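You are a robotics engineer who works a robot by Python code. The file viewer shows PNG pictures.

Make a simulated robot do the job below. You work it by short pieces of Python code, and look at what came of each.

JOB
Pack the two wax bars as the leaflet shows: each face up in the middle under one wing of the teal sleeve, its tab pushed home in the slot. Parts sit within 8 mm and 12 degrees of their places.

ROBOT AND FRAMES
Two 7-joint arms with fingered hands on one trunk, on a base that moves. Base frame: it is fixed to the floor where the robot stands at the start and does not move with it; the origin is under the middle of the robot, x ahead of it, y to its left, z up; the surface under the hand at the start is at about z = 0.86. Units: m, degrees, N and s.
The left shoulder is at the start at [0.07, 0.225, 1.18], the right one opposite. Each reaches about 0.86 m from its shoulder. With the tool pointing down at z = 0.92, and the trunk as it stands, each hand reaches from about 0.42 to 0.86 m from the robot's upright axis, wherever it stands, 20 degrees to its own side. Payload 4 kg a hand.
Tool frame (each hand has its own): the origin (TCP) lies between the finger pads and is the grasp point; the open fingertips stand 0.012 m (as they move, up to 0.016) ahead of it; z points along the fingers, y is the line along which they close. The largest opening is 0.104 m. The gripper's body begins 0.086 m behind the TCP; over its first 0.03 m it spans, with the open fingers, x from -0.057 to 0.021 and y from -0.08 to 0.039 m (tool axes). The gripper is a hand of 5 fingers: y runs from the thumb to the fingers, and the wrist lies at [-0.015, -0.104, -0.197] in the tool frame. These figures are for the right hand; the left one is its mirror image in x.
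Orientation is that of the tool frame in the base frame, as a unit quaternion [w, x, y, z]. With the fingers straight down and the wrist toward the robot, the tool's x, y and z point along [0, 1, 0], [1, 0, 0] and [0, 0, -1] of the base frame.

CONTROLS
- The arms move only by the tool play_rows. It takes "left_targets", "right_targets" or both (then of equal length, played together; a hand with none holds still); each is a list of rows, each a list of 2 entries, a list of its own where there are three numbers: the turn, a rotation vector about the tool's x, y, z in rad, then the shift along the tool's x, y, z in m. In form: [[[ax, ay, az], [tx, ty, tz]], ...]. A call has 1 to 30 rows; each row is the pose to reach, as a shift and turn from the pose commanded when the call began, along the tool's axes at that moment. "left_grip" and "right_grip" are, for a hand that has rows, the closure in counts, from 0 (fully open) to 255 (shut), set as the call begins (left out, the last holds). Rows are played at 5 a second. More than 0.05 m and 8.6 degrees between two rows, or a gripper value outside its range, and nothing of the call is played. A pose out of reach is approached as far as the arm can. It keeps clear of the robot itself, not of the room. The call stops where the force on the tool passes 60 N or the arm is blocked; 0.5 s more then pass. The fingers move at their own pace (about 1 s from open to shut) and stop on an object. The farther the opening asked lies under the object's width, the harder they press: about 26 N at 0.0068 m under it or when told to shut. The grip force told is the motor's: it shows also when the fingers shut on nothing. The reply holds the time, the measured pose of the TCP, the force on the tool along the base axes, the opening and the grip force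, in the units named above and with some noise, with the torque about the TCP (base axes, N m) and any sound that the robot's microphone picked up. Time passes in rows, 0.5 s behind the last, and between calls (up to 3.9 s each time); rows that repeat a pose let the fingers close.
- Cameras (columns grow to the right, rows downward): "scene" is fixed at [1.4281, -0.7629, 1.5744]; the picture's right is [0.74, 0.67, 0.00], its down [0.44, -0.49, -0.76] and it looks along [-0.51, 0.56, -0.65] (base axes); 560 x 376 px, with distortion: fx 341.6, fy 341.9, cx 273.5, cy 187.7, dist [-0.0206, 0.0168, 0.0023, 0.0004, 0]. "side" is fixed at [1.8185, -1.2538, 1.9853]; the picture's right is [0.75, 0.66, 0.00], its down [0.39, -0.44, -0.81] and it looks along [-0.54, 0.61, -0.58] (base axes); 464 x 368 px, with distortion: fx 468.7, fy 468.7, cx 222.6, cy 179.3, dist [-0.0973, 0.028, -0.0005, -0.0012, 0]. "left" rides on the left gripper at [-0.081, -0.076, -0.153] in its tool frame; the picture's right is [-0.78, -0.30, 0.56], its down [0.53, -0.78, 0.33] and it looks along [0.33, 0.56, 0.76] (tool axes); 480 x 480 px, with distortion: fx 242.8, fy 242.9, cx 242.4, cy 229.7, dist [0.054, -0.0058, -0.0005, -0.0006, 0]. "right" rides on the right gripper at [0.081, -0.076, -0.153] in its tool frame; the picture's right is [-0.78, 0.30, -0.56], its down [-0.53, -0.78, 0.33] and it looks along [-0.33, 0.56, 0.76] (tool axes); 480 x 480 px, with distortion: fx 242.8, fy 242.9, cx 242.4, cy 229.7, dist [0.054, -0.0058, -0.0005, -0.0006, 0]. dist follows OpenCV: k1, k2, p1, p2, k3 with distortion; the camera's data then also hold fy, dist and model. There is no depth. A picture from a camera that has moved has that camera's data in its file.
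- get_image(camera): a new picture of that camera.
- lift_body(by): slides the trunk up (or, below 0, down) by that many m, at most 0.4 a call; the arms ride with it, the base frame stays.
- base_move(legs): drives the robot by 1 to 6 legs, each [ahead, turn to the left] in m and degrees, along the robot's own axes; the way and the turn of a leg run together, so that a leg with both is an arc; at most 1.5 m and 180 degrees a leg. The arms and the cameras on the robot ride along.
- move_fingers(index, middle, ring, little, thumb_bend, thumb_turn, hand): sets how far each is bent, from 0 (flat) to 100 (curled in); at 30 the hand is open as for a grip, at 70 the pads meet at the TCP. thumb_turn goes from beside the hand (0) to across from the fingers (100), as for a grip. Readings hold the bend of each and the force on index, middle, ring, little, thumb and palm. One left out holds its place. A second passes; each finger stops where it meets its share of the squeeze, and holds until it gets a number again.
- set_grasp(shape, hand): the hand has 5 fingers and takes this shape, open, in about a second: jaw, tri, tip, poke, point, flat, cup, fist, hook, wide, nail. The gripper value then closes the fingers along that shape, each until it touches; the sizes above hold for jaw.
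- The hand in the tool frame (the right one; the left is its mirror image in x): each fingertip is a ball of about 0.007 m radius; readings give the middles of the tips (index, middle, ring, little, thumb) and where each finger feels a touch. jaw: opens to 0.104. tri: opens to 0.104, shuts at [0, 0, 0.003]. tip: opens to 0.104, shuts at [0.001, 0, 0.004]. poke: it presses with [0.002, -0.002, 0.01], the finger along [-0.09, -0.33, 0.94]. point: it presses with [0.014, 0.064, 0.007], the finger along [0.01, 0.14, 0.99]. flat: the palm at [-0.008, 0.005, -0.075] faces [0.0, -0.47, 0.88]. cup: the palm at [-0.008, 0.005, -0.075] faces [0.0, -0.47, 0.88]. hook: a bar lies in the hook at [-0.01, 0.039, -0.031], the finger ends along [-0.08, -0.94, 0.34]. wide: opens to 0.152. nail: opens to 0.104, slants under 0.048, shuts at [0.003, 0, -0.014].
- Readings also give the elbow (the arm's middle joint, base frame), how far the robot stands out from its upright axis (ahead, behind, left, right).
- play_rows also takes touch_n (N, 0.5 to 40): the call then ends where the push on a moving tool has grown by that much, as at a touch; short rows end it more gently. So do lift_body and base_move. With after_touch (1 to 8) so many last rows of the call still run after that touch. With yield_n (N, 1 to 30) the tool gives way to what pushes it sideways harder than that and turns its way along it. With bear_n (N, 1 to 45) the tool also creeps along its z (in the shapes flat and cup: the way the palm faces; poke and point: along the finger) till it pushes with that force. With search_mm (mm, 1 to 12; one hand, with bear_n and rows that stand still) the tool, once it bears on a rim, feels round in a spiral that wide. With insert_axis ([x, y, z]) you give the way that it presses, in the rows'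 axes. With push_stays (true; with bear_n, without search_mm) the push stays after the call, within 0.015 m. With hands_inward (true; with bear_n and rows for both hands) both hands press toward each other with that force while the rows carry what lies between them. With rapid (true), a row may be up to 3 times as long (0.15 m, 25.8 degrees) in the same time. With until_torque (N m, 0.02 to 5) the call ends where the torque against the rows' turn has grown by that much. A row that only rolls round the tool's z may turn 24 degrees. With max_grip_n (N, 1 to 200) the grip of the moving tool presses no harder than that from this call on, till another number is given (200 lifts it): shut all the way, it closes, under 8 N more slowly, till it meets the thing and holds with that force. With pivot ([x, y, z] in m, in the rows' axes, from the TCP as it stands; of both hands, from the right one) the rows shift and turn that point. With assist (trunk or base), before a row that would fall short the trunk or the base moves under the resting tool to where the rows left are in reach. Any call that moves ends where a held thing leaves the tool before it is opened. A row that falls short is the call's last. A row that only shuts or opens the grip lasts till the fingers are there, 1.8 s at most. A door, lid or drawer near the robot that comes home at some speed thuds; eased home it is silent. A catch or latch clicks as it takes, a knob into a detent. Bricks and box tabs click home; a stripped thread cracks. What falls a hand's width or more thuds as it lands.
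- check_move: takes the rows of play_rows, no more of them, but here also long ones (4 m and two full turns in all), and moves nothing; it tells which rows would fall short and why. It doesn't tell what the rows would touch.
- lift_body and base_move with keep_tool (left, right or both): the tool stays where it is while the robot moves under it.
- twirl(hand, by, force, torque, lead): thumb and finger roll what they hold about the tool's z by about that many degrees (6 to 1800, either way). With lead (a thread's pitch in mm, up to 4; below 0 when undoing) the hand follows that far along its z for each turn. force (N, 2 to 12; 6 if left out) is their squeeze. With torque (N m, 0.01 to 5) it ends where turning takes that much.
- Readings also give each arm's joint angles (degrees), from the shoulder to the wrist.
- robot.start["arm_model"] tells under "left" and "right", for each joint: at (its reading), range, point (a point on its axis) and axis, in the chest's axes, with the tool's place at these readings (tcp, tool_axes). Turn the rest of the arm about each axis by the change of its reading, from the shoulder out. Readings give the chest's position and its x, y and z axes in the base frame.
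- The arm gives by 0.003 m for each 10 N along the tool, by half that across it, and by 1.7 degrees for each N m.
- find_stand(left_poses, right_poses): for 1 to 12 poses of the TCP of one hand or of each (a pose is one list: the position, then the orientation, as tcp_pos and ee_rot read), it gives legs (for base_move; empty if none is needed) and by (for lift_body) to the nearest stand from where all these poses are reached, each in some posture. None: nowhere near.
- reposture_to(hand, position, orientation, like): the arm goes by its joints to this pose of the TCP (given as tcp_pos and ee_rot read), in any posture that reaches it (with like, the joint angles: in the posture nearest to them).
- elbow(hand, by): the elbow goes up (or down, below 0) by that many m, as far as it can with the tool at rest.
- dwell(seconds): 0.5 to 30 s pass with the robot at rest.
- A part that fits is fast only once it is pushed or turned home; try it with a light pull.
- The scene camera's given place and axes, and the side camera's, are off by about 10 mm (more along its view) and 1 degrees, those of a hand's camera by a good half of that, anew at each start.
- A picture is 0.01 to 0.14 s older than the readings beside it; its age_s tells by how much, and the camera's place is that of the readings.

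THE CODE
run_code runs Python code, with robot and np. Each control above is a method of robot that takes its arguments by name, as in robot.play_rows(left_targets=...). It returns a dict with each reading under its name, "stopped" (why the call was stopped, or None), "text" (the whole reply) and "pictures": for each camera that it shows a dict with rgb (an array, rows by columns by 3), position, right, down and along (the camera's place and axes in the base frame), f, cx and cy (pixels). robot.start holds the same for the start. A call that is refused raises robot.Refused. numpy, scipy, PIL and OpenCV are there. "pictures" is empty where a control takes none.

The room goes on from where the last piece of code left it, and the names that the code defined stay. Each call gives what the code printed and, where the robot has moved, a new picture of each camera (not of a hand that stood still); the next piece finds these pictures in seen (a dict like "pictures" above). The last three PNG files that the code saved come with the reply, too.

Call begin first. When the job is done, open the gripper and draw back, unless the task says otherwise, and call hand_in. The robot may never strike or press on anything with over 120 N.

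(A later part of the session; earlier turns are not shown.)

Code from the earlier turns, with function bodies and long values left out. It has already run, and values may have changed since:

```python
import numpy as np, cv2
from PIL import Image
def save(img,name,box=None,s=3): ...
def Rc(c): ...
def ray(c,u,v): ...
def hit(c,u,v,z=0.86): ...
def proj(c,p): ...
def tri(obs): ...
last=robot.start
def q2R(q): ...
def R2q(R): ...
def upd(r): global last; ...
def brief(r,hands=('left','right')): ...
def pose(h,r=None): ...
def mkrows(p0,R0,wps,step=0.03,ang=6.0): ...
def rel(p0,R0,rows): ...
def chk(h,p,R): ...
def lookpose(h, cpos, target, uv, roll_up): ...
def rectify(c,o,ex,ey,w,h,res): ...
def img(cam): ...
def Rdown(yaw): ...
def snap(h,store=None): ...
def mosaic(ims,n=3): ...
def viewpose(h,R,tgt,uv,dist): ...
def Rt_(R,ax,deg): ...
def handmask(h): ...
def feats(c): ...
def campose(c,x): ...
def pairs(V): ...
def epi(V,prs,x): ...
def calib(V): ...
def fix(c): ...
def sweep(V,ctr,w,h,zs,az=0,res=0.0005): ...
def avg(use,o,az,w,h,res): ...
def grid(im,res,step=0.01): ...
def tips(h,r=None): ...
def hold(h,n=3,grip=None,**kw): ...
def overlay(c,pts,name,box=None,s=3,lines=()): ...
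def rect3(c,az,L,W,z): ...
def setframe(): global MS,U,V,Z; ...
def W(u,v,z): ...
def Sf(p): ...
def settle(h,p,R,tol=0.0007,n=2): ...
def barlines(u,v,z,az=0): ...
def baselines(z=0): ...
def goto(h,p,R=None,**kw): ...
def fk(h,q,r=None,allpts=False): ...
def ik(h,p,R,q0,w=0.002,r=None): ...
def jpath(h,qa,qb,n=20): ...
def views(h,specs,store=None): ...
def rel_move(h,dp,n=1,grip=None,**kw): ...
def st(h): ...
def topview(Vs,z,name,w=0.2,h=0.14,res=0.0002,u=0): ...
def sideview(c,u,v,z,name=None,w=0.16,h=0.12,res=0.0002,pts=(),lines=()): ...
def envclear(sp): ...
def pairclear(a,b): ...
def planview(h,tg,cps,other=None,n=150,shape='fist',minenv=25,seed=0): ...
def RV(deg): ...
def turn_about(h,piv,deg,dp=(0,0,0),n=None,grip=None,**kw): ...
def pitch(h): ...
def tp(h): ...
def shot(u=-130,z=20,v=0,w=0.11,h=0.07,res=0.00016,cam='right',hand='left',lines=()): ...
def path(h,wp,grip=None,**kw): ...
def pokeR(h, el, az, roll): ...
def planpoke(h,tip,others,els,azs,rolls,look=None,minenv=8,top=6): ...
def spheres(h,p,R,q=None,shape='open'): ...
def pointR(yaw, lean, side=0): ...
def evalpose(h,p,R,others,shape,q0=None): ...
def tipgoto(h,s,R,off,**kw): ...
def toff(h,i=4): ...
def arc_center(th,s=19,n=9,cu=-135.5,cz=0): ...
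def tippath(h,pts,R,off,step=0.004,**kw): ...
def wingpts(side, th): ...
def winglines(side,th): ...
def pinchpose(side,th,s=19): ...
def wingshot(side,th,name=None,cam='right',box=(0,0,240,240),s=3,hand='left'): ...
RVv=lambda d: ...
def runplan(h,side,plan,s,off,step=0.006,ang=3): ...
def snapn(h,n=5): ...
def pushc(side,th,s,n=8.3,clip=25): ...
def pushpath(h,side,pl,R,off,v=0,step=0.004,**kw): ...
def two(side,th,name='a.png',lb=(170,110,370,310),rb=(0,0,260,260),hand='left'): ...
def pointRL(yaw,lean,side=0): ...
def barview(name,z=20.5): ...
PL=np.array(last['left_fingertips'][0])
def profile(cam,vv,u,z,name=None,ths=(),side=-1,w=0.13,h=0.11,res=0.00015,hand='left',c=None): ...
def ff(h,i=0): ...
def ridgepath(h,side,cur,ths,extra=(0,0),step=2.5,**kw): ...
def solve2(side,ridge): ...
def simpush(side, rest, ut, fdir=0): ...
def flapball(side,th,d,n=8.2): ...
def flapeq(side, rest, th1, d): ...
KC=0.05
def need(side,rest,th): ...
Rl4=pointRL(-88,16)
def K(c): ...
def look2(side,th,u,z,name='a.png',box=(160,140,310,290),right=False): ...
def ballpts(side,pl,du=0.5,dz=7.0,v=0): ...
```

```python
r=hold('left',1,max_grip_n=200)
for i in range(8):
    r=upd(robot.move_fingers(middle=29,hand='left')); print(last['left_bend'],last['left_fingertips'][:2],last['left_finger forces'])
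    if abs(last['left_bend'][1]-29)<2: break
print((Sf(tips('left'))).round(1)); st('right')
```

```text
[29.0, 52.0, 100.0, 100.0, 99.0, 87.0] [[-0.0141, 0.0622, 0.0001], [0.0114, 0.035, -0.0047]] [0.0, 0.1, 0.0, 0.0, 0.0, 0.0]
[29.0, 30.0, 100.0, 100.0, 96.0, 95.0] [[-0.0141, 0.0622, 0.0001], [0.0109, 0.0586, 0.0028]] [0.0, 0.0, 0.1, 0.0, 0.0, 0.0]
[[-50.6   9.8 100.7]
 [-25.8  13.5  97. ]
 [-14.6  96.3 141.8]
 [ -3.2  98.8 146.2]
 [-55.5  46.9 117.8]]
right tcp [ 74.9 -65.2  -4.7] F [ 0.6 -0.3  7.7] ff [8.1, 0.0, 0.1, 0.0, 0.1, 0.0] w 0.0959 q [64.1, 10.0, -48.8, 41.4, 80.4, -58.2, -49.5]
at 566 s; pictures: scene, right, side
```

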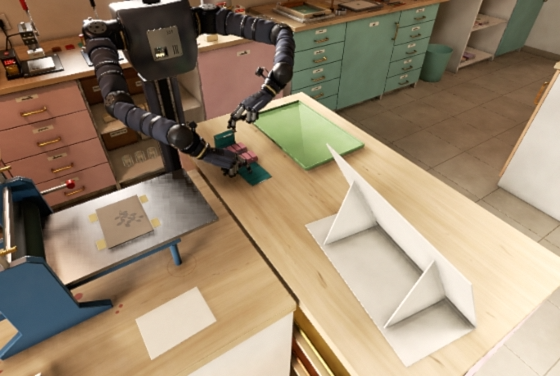

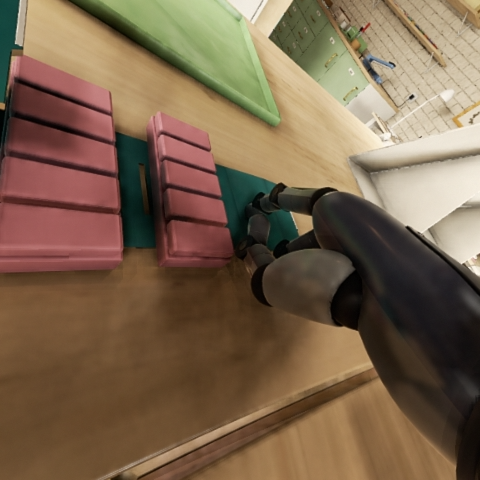

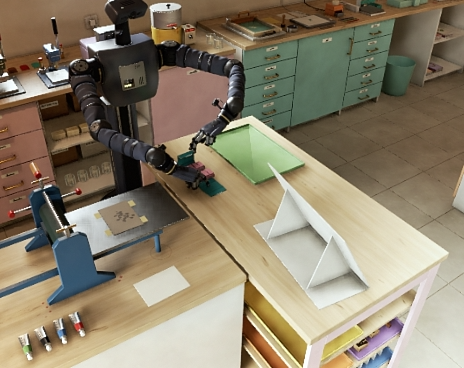

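```python
from scipy.optimize import minimize
YC,YO=36.,16.
def segd(p,a,b):
    t=np.clip((p-a)@(b-a)/((b-a)@(b-a)),0,1); return np.linalg.norm(p-a-t*(b-a)),t
def simfold(side,rest,balls_path,rad=7.8,kc=0.8,verbose=True,th0=None):
    rest=np.array(rest,float); th=rest.copy() if th0 is None else np.array(th0,float); out=[]
    k=KC*1000*np.radians(1)**2 # N mm /deg^2
    def E(t,balls):
        d=t-rest; c=np.clip(d,-YO,YC); e=k*(c*d-c*c/2).sum()+1e-4*k*(d*d).sum()
        q=wingpts(side,t)
        for b in balls:
            dm=min(segd(b,q[i],q[j])[0] for i,j in((0,1),(1,2),(2,4)))
            e+=0.5*kc*max(0,rad-dm)**2
        return e
    for balls in balls_path:
        th=minimize(E,th,args=(balls,),method='L-BFGS-B',bounds=[(x-6,x+6) for x in th],options=dict(ftol=1e-13,gtol=1e-9)).x
        d=th-rest; rest=rest+d-np.clip(d,-YO,YC); q=wingpts(side,th)
        Fs=[round(kc*max(0,rad-min(segd(b,q[i],q[j])[0] for i,j in((0,1),(1,2),(2,4)))),2) for b in balls]
        out.append((balls[0].copy(),th.copy(),rest.copy(),Fs,q))
    return out
def dens(pts,step=1.0):
    pts=np.array(pts,float); o=[pts[0]]
    for a,b in zip(pts[:-1],pts[1:]):
        n=max(1,int(np.linalg.norm(b-a)/step)); o+=[a+(b-a)*i/n for i in range(1,n+1)]
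    return o
def show(out,n=5):
    for b,th,rs,Fs,q in out[::n]+[out[-1]]: print(b.round(1),'th',th.round(),'rest',rs.round(),'F',Fs,'ridge',q[2].round(1),'tip',q[4].round(1))
dM=np.array([24.8,-3.7])
P1=[(-86,84),(-80,78),(-62,72),(-48,66),(-38,57),(-30,48),(-24,39),(-21,33)]
show(simfold(-1,(51,34,85),[[p,p+dM] for p in dens(P1)]))
```

```text
[-86.  84.] th [52. 36. 87.] rest [51. 34. 85.] F [0.0, np.float64(0.09)] ridge [-77.1  71. ] tip [-49.8  73.7]
[-82.2  80.2] th [49. 41. 93.] rest [51. 34. 85.] F [0.0, np.float64(0.42)] ridge [-75.4  70.4] tip [-48.1  68.7]
[-78.   77.3] th [48. 43. 98.] rest [51. 34. 85.] F [np.float64(0.01), np.float64(0.53)] ridge [-75.7  69.9] tip [-48.6  65.7]
[-73.   75.7] th [51. 48. 97.] rest [51. 34. 85.] F [np.float64(0.13), np.float64(0.6)] ridge [-67.6  70.2] tip [-41.3  62.6]
[-68.  74.] th [54. 51. 97.] rest [51. 34. 85.] F [np.float64(0.16), np.float64(0.63)] ridge [-61.5  70. ] tip [-36.1  59.9]
[-63.   72.3] th [57. 52. 97.] rest [51. 34. 85.] F [np.float64(0.19), np.float64(0.62)] ridge [-56.   69.5] tip [-31.4  57.5]
[-58.3  70.4] th [60. 54. 96.] rest [51. 34. 85.] F [np.float64(0.23), np.float64(0.6)] ridge [-50.8  68.6] tip [-27.1  54.9]
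[-53.6  68.4] th [63. 56. 95.] rest [51. 34. 85.] F [np.float64(0.27), np.float64(0.55)] ridge [-45.6  67.4] tip [-22.8  52.2]
[-48.9  66.4] th [67. 57. 93.] rest [51. 34. 85.] F [np.float64(0.3), np.float64(0.46)] ridge [-40.4  65.8] tip [-18.4  49.4]
[-44.9  63.2] th [70. 59. 92.] rest [51. 34. 85.] F [np.float64(0.37), np.float64(0.47)] ridge [-35.3  63.4] tip [-14.9  45.2]
[-41.1  59.8] th [73. 62. 92.] rest [51. 34. 85.] F [np.float64(0.45), np.float64(0.47)] ridge [-30.2  60.4] tip [-11.5  40.4]
[-37.3  56.2] th [76. 65. 91.] rest [51. 34. 85.] F [np.float64(0.53), np.float64(0.44)] ridge [-25.2  56.9] tip [-8.2 35.4]
[-34.   52.5] th [80. 67. 90.] rest [51. 34. 85.] F [np.float64(0.62), np.float64(0.43)] ridge [-20.6  52.9] tip [-5.5 30. ]
[-30.7  48.8] th [84. 69. 88.] rest [51. 34. 85.] F [np.float64(0.71), np.float64(0.37)] ridge [-16.1  48.4] tip [-2.9 24.4]
[-27.6  44.4] th [88. 72. 87.] rest [52. 36. 85.] F [np.float64(0.79), np.float64(0.26)] ridge [-11.9  42.9] tip [-1.  17.7]
[-24.6  39.9] th [93. 74. 86.] rest [57. 38. 85.] F [np.float64(0.84), np.float64(0.24)] ridge [-7.9 36.8] tip [ 0.3 10.7]
[-22.  35.] th [97. 77. 85.] rest [61. 41. 85.] F [np.float64(0.88), np.float64(0.21)] ridge [-4.6 29.9] tip [0.3 3. ]
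[-21.  33.] th [100.  78.  85.] rest [64. 42. 85.] F [np.float64(0.84), np.float64(0.2)] ridge [-3.4 26.9] tip [ 0.1 -0.2]
at 566 s; pictures: none, as the robot has not moved
```

```python
def show(out,n=5):
    for b,th,rs,Fs,q in out[::n]+[out[-1]]: print(b.round(1),'th',th.round(),'rest',rs.round(),'F',np.round(Fs,2),'ridge',q[2].round(1),'tip',q[4].round(1))
P1=[(-86,84),(-80,78),(-62,71),(-50,63),(-41,54),(-34,45),(-29,37),(-27,33)]
show(simfold(-1,(51,34,85),[[p,p+dM] for p in dens(P1)]))
print()
P2=[(-86,84),(-80,78),(-64,70),(-54,61),(-46,52),(-40,45),(-32,39),(-26,35),(-24,32)]
show(simfold(-1,(51,34,85),[[p,p+dM] for p in dens(P2)]))
```

```text
[-86.  84.] th [52. 36. 87.] rest [51. 34. 85.] F [0.   0.09] ridge [-77.1  71. ] tip [-49.8  73.7]
[-82.2  80.2] th [49. 41. 93.] rest [51. 34. 85.] F [0.   0.42] ridge [-75.4  70.4] tip [-48.1  68.7]
[-78.1  77.3] th [48. 43. 98.] rest [51. 34. 85.] F [0.02 0.54] ridge [-75.7  69.9] tip [-48.7  65.6]
[-73.4  75.4] th [50. 48. 98.] rest [51. 34. 85.] F [0.13 0.63] ridge [-67.9  70.1] tip [-41.6  62.4]
[-68.6  73.6] th [53. 51. 98.] rest [51. 34. 85.] F [0.17 0.69] ridge [-62.   69.8] tip [-36.7  59.4]
[-63.9  71.7] th [56. 53. 98.] rest [51. 34. 85.] F [0.21 0.7 ] ridge [-56.7  69.3] tip [-32.4  56.8]
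[-59.4  69.3] th [58. 56. 98.] rest [51. 34. 85.] F [0.27 0.73] ridge [-51.7  68.2] tip [-28.6  53.6]
[-55.1  66.4] th [60. 59. 98.] rest [51. 34. 85.] F [0.34 0.77] ridge [-46.6  66.6] tip [-24.9  49.9]
[-50.9  63.6] th [63. 62. 98.] rest [51. 34. 85.] F [0.41 0.77] ridge [-41.3  64.6] tip [-21.1  46. ]
[-47.  60.] th [65. 65. 98.] rest [51. 34. 85.] F [0.52 0.83] ridge [-36.   61.7] tip [-17.9  41.2]
[-43.2  56.2] th [68. 69. 97.] rest [51. 34. 85.] F [0.63 0.87] ridge [-30.8  58.2] tip [-14.7  36. ]
[-39.7  52.4] th [70. 74. 94.] rest [51. 38. 85.] F [0.67 0.77] ridge [-26.   53.6] tip [-11.6  30.3]
[-36.5  48.3] th [72. 79. 91.] rest [51. 43. 85.] F [0.7  0.64] ridge [-21.7  48.4] tip [-9.  24.1]
[-33.4  44.1] th [76. 83. 88.] rest [51. 47. 85.] F [0.76 0.48] ridge [-17.5  42.9] tip [-6.9 17.6]
[-30.7  39.7] th [79. 87. 86.] rest [51. 51. 85.] F [0.83 0.3 ] ridge [-13.9  36.7] tip [-5.7 10.5]
[-28.  35.] th [84. 91. 85.] rest [51. 55. 85.] F [0.9 0.1] ridge [-10.7  29.9] tip [-5.8  2.9]
[-27.  33.] th [86. 92. 85.] rest [51. 56. 85.] F [0.92 0.  ] ridge [-9.6 26.9] tip [-6.3 -0.3]

[-86.  84.] th [52. 36. 87.] rest [51. 34. 85.] F [0.   0.09] ridge [-77.1  71. ] tip [-49.8  73.7]
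[-82.2  80.2] th [49. 41. 93.] rest [51. 34. 85.] F [0.   0.42] ridge [-75.4  70.4] tip [-48.1  68.7]
[-78.1  77.1] th [47. 44. 98.] rest [51. 34. 85.] F [0.05 0.55] ridge [-75.4  69.8] tip [-48.4  65.3]
[-73.4  74.7] th [50. 49. 99.] rest [51. 34. 85.] F [0.15 0.69] ridge [-67.5  69.9] tip [-41.5  61.4]
[-68.7  72.4] th [ 52.  53. 100.] rest [51. 34. 85.] F [0.21 0.8 ] ridge [-61.8  69.4] tip [-36.9  57.9]
[-64.  70.] th [ 54.  56. 101.] rest [51. 34. 85.] F [0.27 0.84] ridge [-56.5  68.7] tip [-32.9  54.8]
[-60.2  66.5] th [ 55.  60. 102.] rest [51. 34. 85.] F [0.38 0.97] ridge [-51.8  67.2] tip [-30.1  50.4]
[-56.3  63.1] th [ 57.  64. 103.] rest [51. 34. 85.] F [0.51 1.07] ridge [-46.7  65.2] tip [-27.1  46.1]
[-52.7  59.5] th [ 59.  68. 104.] rest [51. 34. 85.] F [0.66 1.17] ridge [-41.7  62.6] tip [-24.2  41.4]
[-49.3  55.8] th [ 59.  75. 102.] rest [51. 39. 85.] F [0.71 1.15] ridge [-36.9  58.7] tip [-21.3  36.3]
[-46.  52.] th [59. 81. 98.] rest [51. 45. 85.] F [0.7  1.04] ridge [-32.4  54.2] tip [-18.1  30.8]
[-42.7  48.1] th [61. 87. 94.] rest [51. 51. 85.] F [0.7  0.92] ridge [-27.9  49.2] tip [-15.2  24.9]
[-39.2  44.4] th [65. 91. 91.] rest [51. 55. 85.] F [0.73 0.75] ridge [-23.4  44. ] tip [-12.3  18.9]
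[-35.2  41.4] th [71. 92. 88.] rest [51. 56. 85.] F [0.77 0.53] ridge [-18.7  39.5] tip [-9.3 13.8]
[-31.1  38.4] th [78. 91. 86.] rest [51. 56. 85.] F [0.82 0.27] ridge [-14.2  35. ] tip [-6.7  8.6]
[-26.9  35.6] th [85. 89. 85.] rest [51. 56. 85.] F [0.83 0.  ] ridge [-10.2  30.5] tip [-5.   3.6]
[-24.  32.] th [85. 95. 85.] rest [51. 59. 85.] F [0.84 0.  ] ridge [-10.   25.3] tip [-7.6 -2. ]
at 566 s; pictures: none, as the robot has not moved
```

```python
PL2=np.array(last['left_fingertips'][0])
r=tippath('left',[(-80,0,98),(-87,-2,90),(-86,-2,84)],Rl4,PL2,step=0.008); print(Sf(tips('left')[:2]).round(1)); st('left')
pts=[(-80,78),(-62,71),(-50,63.5),(-41,55.5)]
r=tippath('left',[(a,-2,b) for a,b in pts],Rl4,PL2,step=0.003); print(Sf(tips('left')[:2]).round(1)); st('left'); toff('left',0); toff('left',1)
look2(-1,(70,69,95),-35,40,right=True)
```

```text
[[-84.2  -2.9  83. ]
 [-58.8  -4.3  79.5]]
left tcp [-72.7  57.6  66.1] F [0.4 0.2 0.2] ff [0.0, 0.0, 0.0, 0.0, 0.0, 0.1] w 0.0261 q [83.0, 41.4, -92.5, 85.4, 129.9, -46.9, -60.7]
[[-41.4  -3.1  55.3]
 [-16.1  -4.1  51.6]]
left tcp [-29.1  57.9  37.7] F [0.5 0.3 1. ] ff [0.4, 0.3, 0.0, 0.0, 0.0, 0.0] w 0.0262 q [78.4, 34.8, -89.4, 70.7, 132.6, -51.8, -70.3]
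   contact [-37.2  -2.7  50.1] rel tip [ 4.1  0.4 -5.2]
   contact [-21.7  -6.   47.5] rel tip [-5.6 -2.  -4.1]
at 572 s; pictures: scene, left, side, a.png
```

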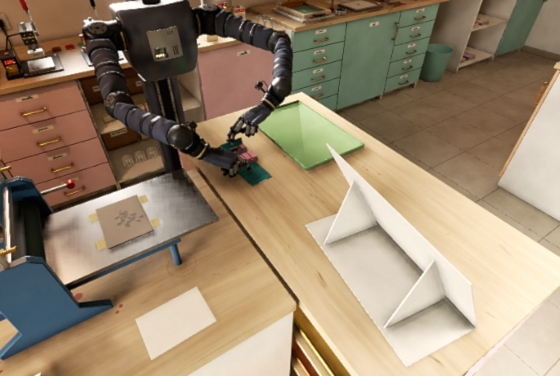

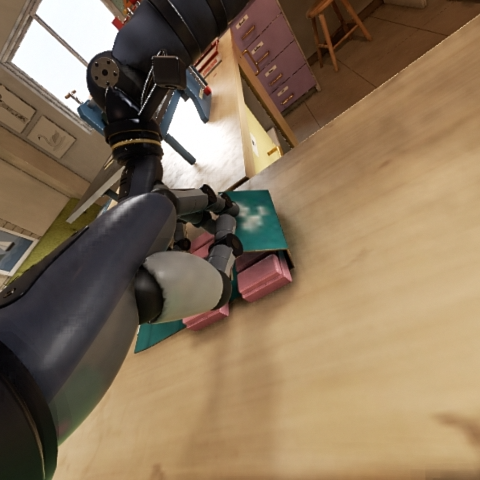

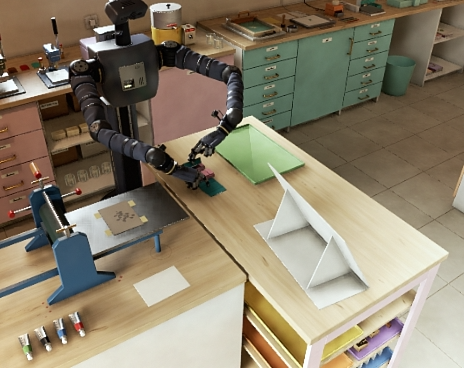

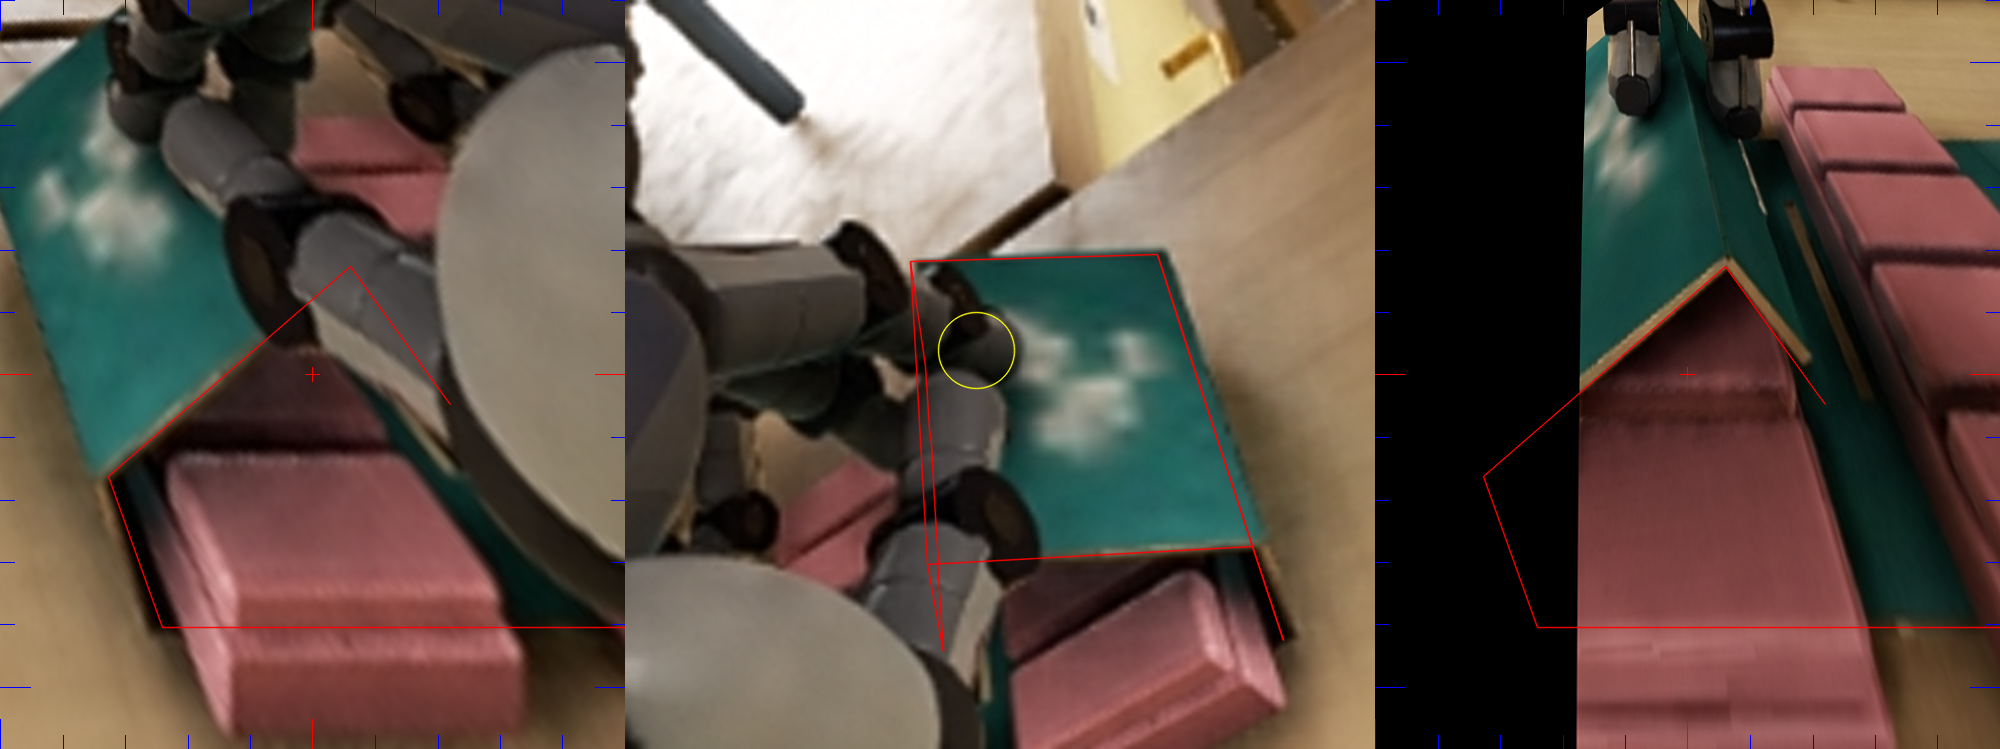

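```python
pts=[(-36.5,50),(-32.5,44.5),(-29.5,39)]
r=tippath('left',[(a,-2,b) for a,b in pts],Rl4,PL2,step=0.0025); print(Sf(tips('left')[:2]).round(1)); st('left'); toff('left',0); toff('left',1)
look2(-1,(82,87,86),-20,25,right=True)
cr=snap('right'); Image.fromarray(cr['rgb'][80:290,20:230]).resize((1050,1050),Image.LANCZOS).save('r.png')
```

```text
[[-28.5  -2.7  42.1]
 [ -3.6  -4.1  37.4]]
left tcp [-16.8  57.8  23.6] F [-0.1  0.5  1.1] ff [0.7, 0.0, 0.0, 0.0, 0.0, 0.1] w 0.0263 q [76.6, 32.1, -88.3, 65.0, 132.9, -53.8, -73.1]
   contact [-28.   -2.6  35.6] rel tip [ 0.5  0.1 -6.6]
at 575 s; pictures: scene, right, left, side, a.png, r.png
```

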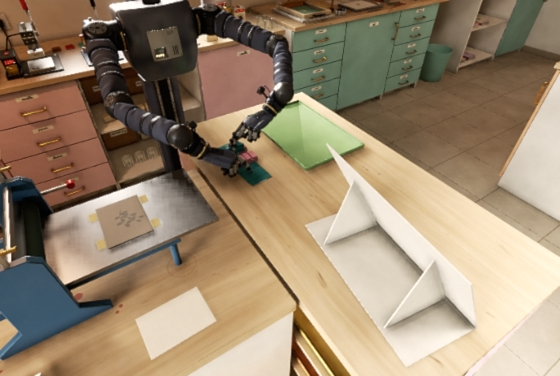

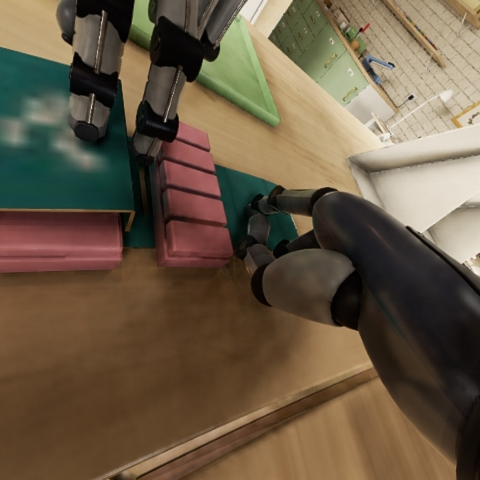

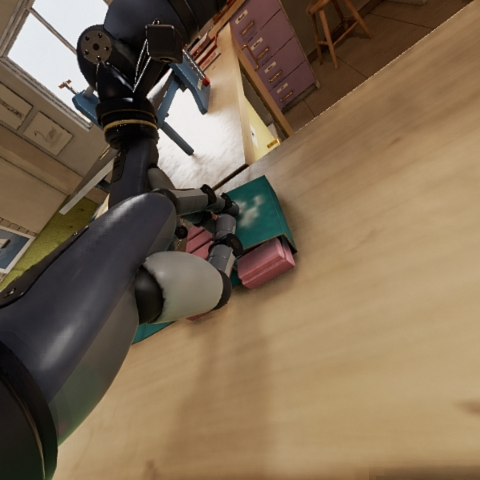

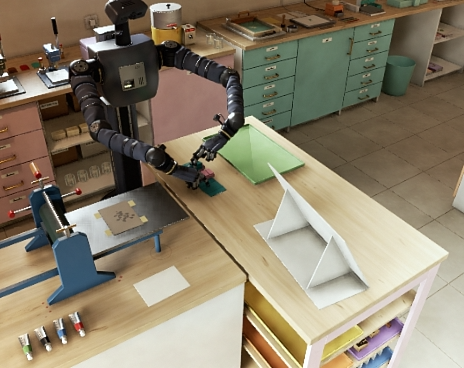

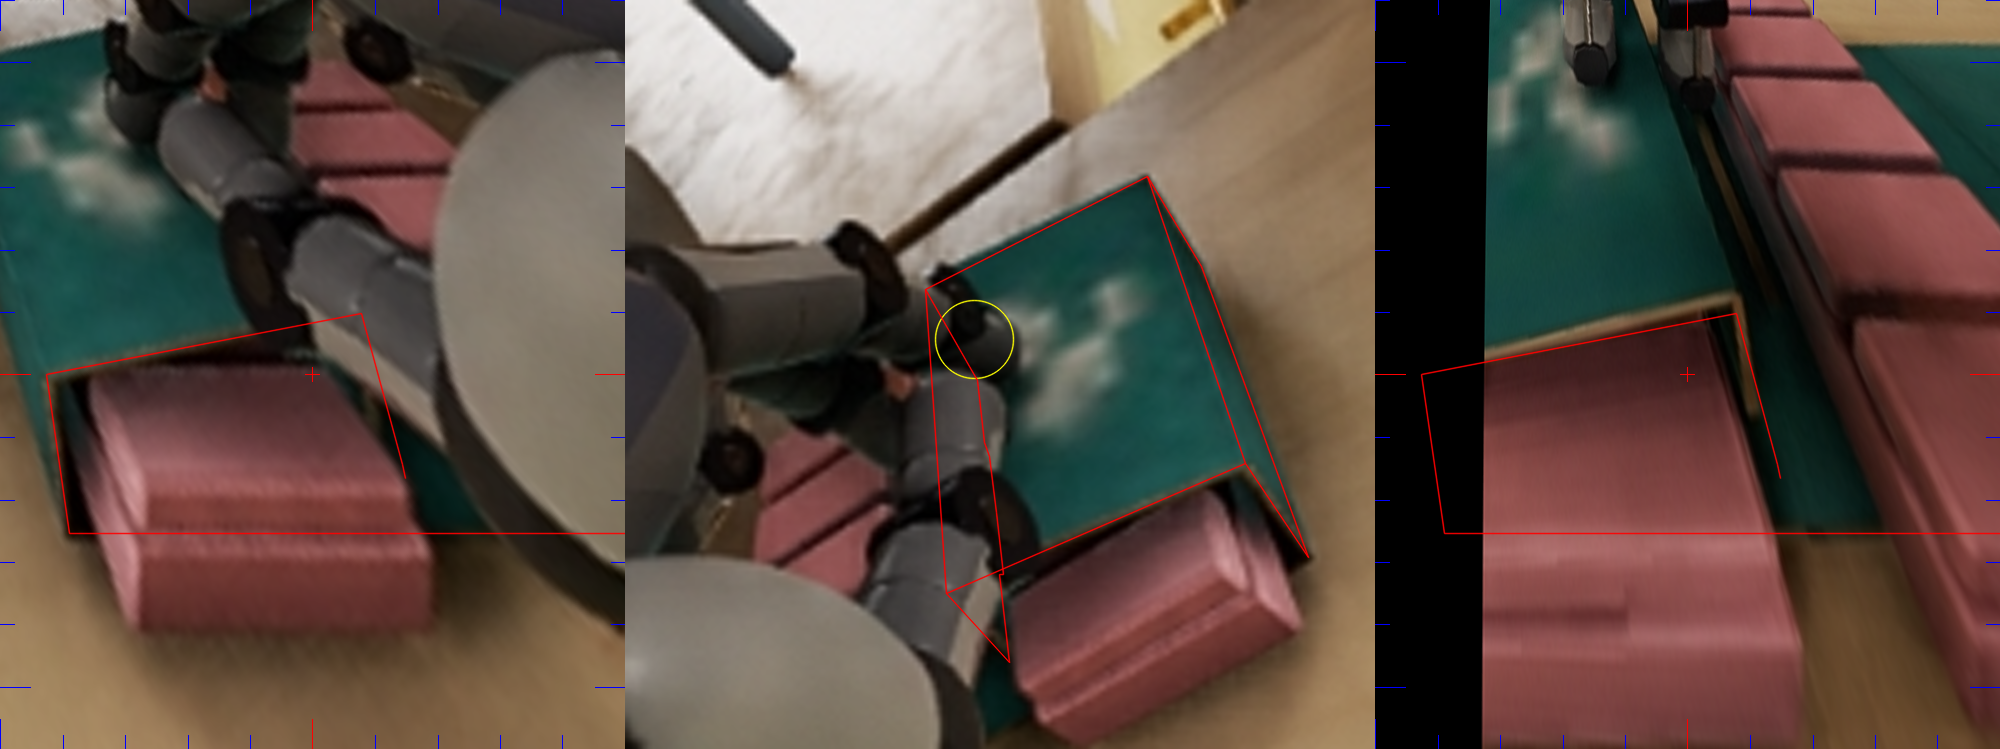

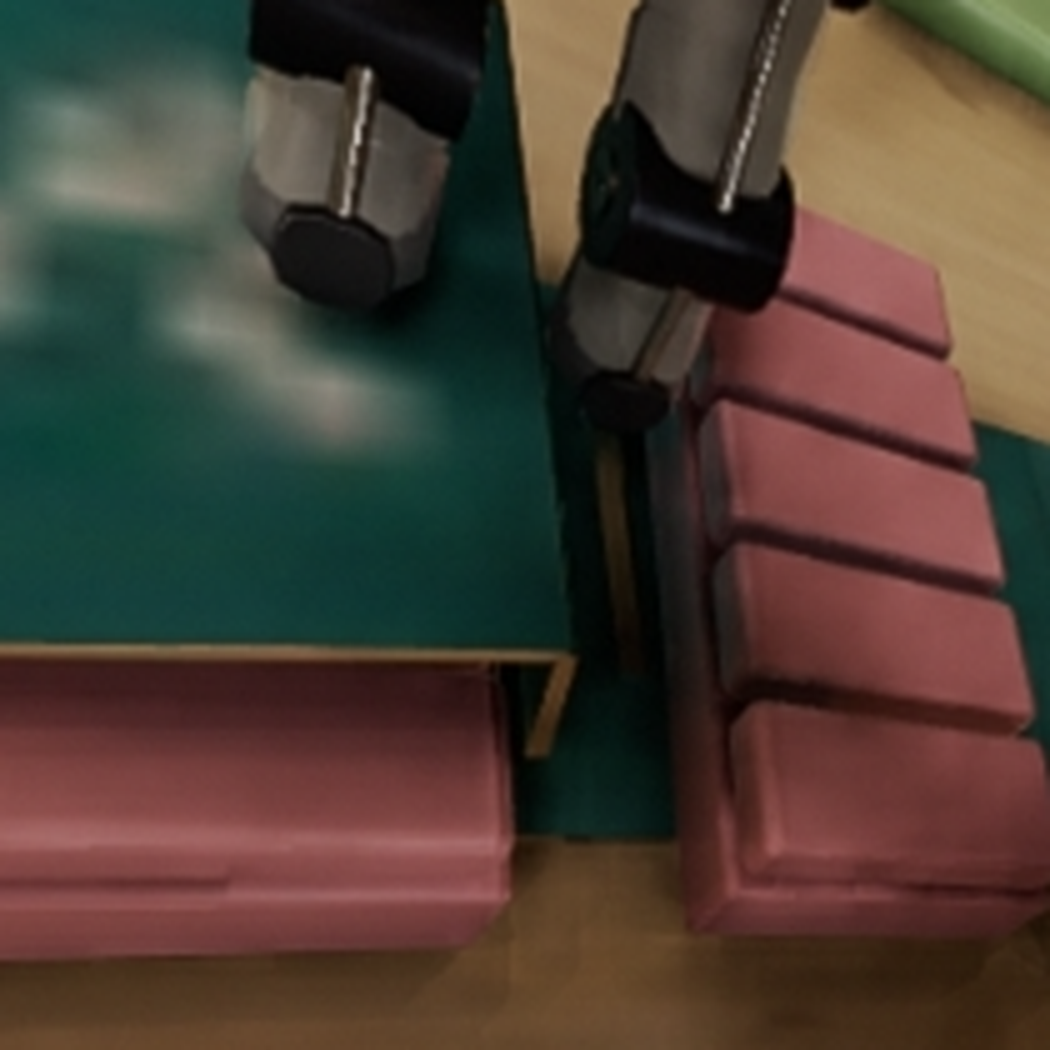

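```python
def rshot(box=(70,120,190,270),s=5):
    cr=fix(snap('right')); return overlay(cr,[],None,box,s,[np.array([W(-7,-42,0),W(-7,-20,0)]),np.array([W(9,-42,0),W(9,20,0)])])
ims=[]
for d in [(2.5,0,-3.5),(1,0,-2.5),(0.5,0,-2)]:
    r=rel_move('left',d,2); print(Sf(tips('left')[:2]).round(1).tolist()); st('left'); ims.append(rshot())
Image.fromarray(np.hstack(ims)).save('r.png')
look2(-1,(88,89,91),-20,25,right=True)
```

```text
[[-25.3, -3.0, 35.6], [0.1, -3.7, 32.2]]
left tcp [-13.1  58.2  18.4] F [ 0.2 -0.3  0.1] ff [0.7, 0.0, 0.0, 0.0, 0.1, 0.0] w 0.0263 q [76.2, 31.5, -88.0, 63.5, 133.0, -54.2, -74.0]
[[-26.0, -2.0, 35.3], [-0.4, -3.4, 29.9]]
left tcp [-13.6  58.6  16.1] F [ 0.5 -0.3  0.8] ff [0.6, 0.1, 0.1, 0.1, 0.0, 0.0] w 0.0263 q [75.9, 31.2, -87.9, 63.1, 132.9, -54.3, -74.3]
[[-24.9, -1.5, 34.9], [0.7, -2.9, 29.5]]
left tcp [-12.5  59.1  15.7] F [-0.6  0.7  1.4] ff [1.6, 0.1, 0.1, 0.0, 0.0, 0.1] w 0.0266 q [75.6, 31.0, -87.7, 62.6, 133.0, -54.4, -74.5]
  >> heard: click
at 577 s; pictures: scene, right, left, side, r.png, a.png
```

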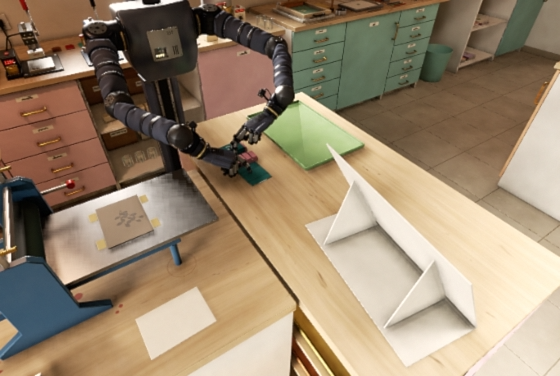

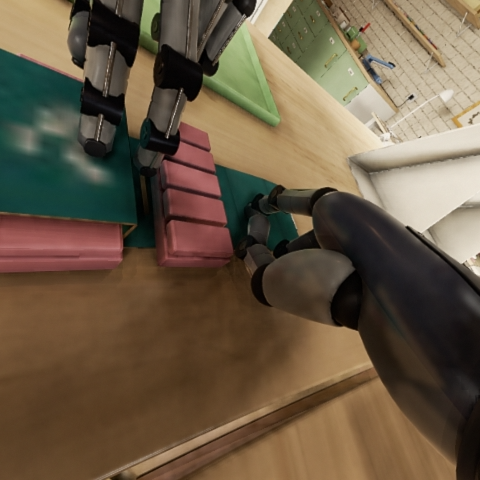

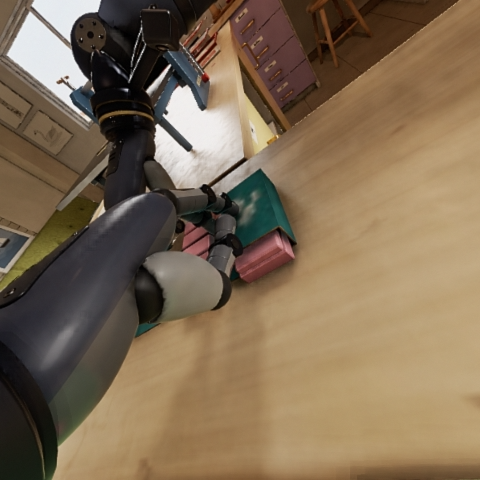

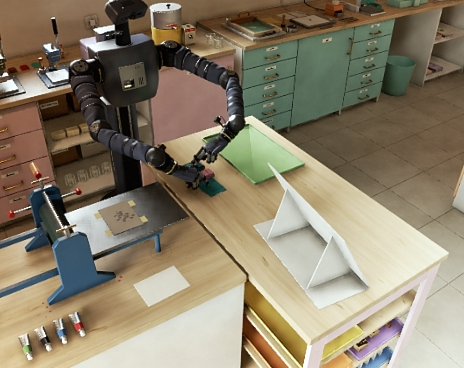

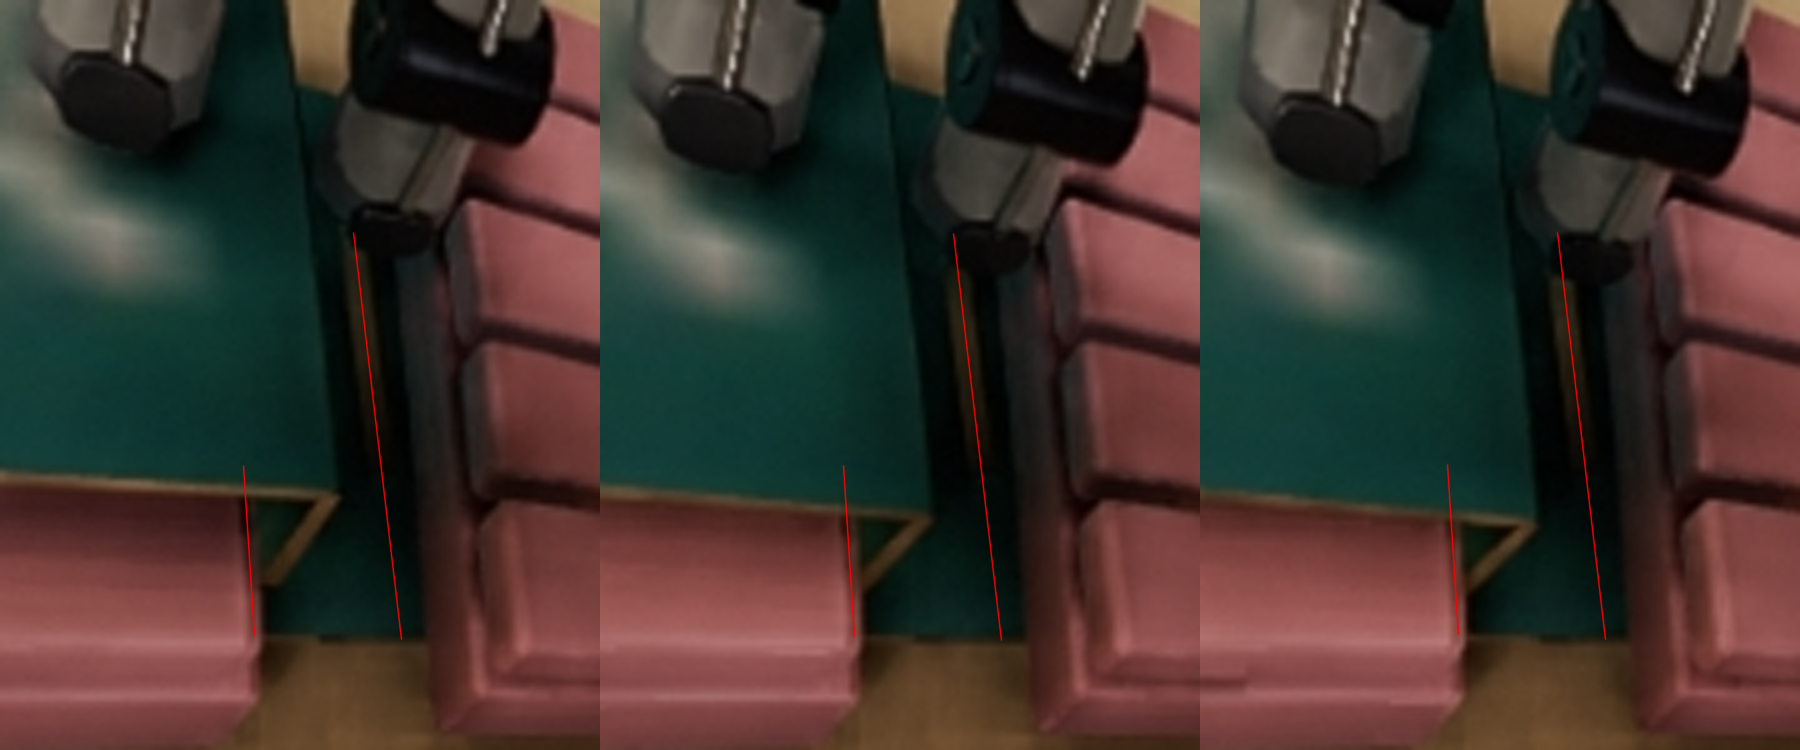

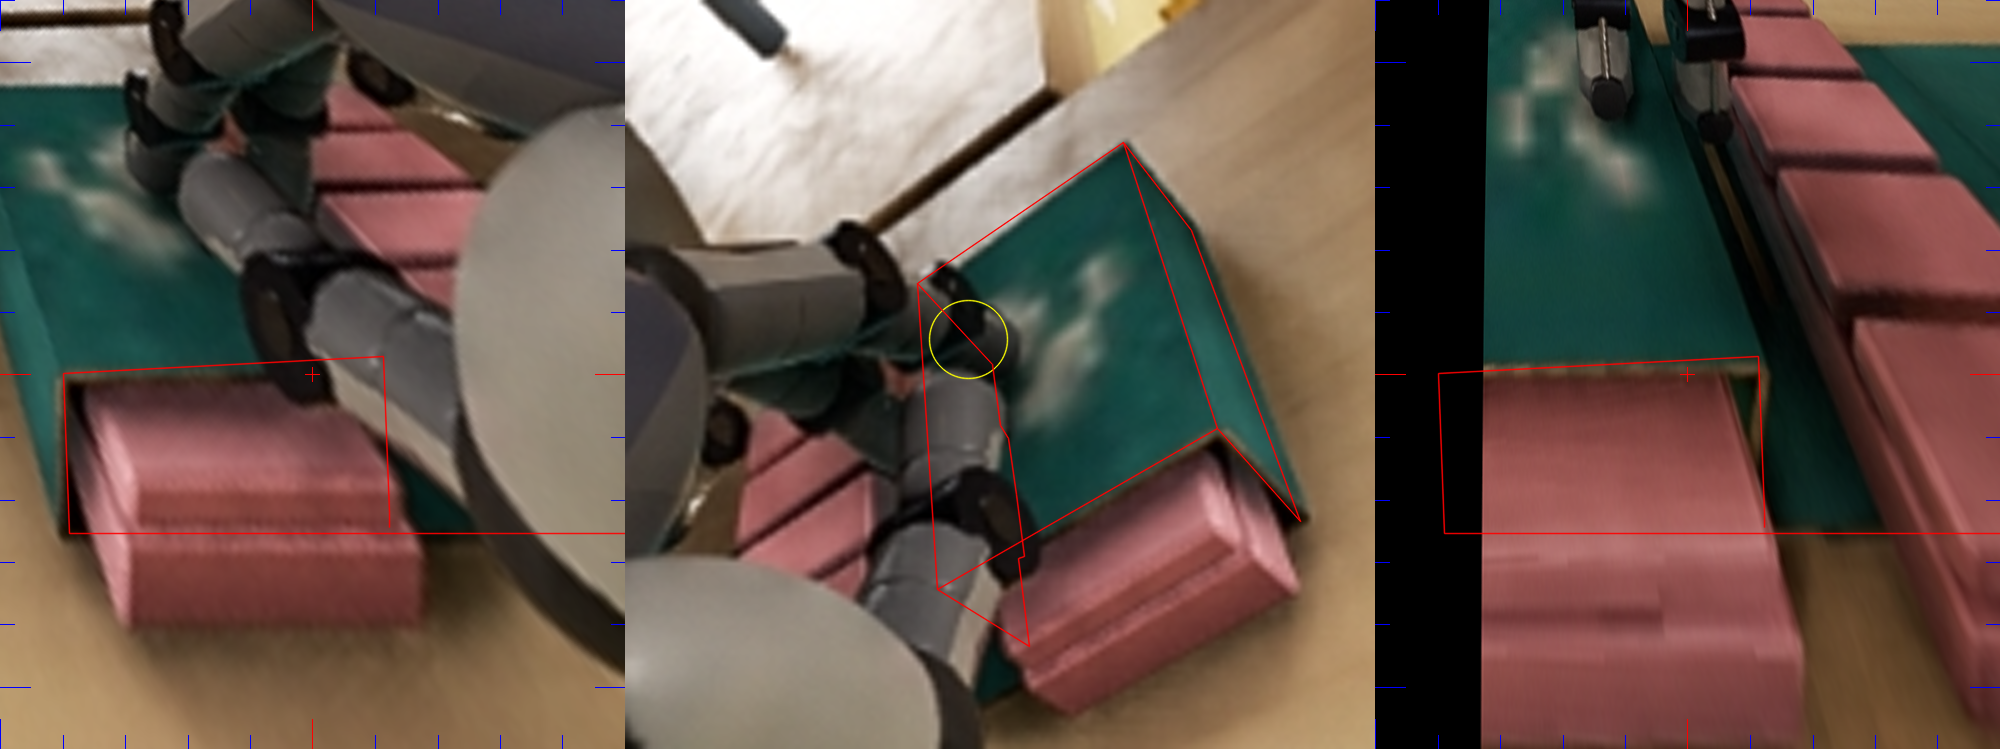

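```python
r=rel_move('left',(0.5,0,-2),2); st('left')
r=rel_move('left',(0,0,-1.2),2); st('left'); a=rshot()
r=rel_move('left',(0,0,12),5); st('left'); b=rshot()
r=tippath('left',[(-20,10,70),(10,45,88)],Rl4,PL2,step=0.015); st('left'); c=rshot()
Image.fromarray(np.hstack([a,b,c])).save('r.png')
look2(-1,(90,90,90),-20,25,right=True,box=(200,140,350,290))
```

```text
left tcp [-12.3  57.8  14.1] F [-0.4  0.6  2.9] ff [1.7, 0.0, 0.0, 0.1, 0.0, 0.0] w 0.0264 q [75.6, 30.7, -87.7, 62.1, 133.0, -54.8, -74.5]
left tcp [-13.   58.7  13.9] F [0.2 0.4 4.3] ff [3.7, 0.0, 0.1, 0.0, 0.0, 0.0] w 0.0267 q [75.4, 30.7, -87.6, 62.0, 133.1, -54.7, -74.6]
left tcp [-13.2  58.7  23.9] F [-0.3 -0.2  0.8] ff [0.0, 0.0, 0.0, 0.1, 0.1, 0.0] w 0.0263 q [76.5, 31.3, -87.6, 63.3, 132.4, -55.0, -73.0]
left tcp [ 21.2 105.4  71.3] F [ 0.2  0.  -0.1] ff [0.0, 0.0, 0.1, 0.1, 0.0, 0.1] w 0.0263 q [81.3, 31.3, -85.6, 53.3, 135.4, -65.3, -76.5]
at 581 s; pictures: scene, right, left, side, r.png, a.png
```

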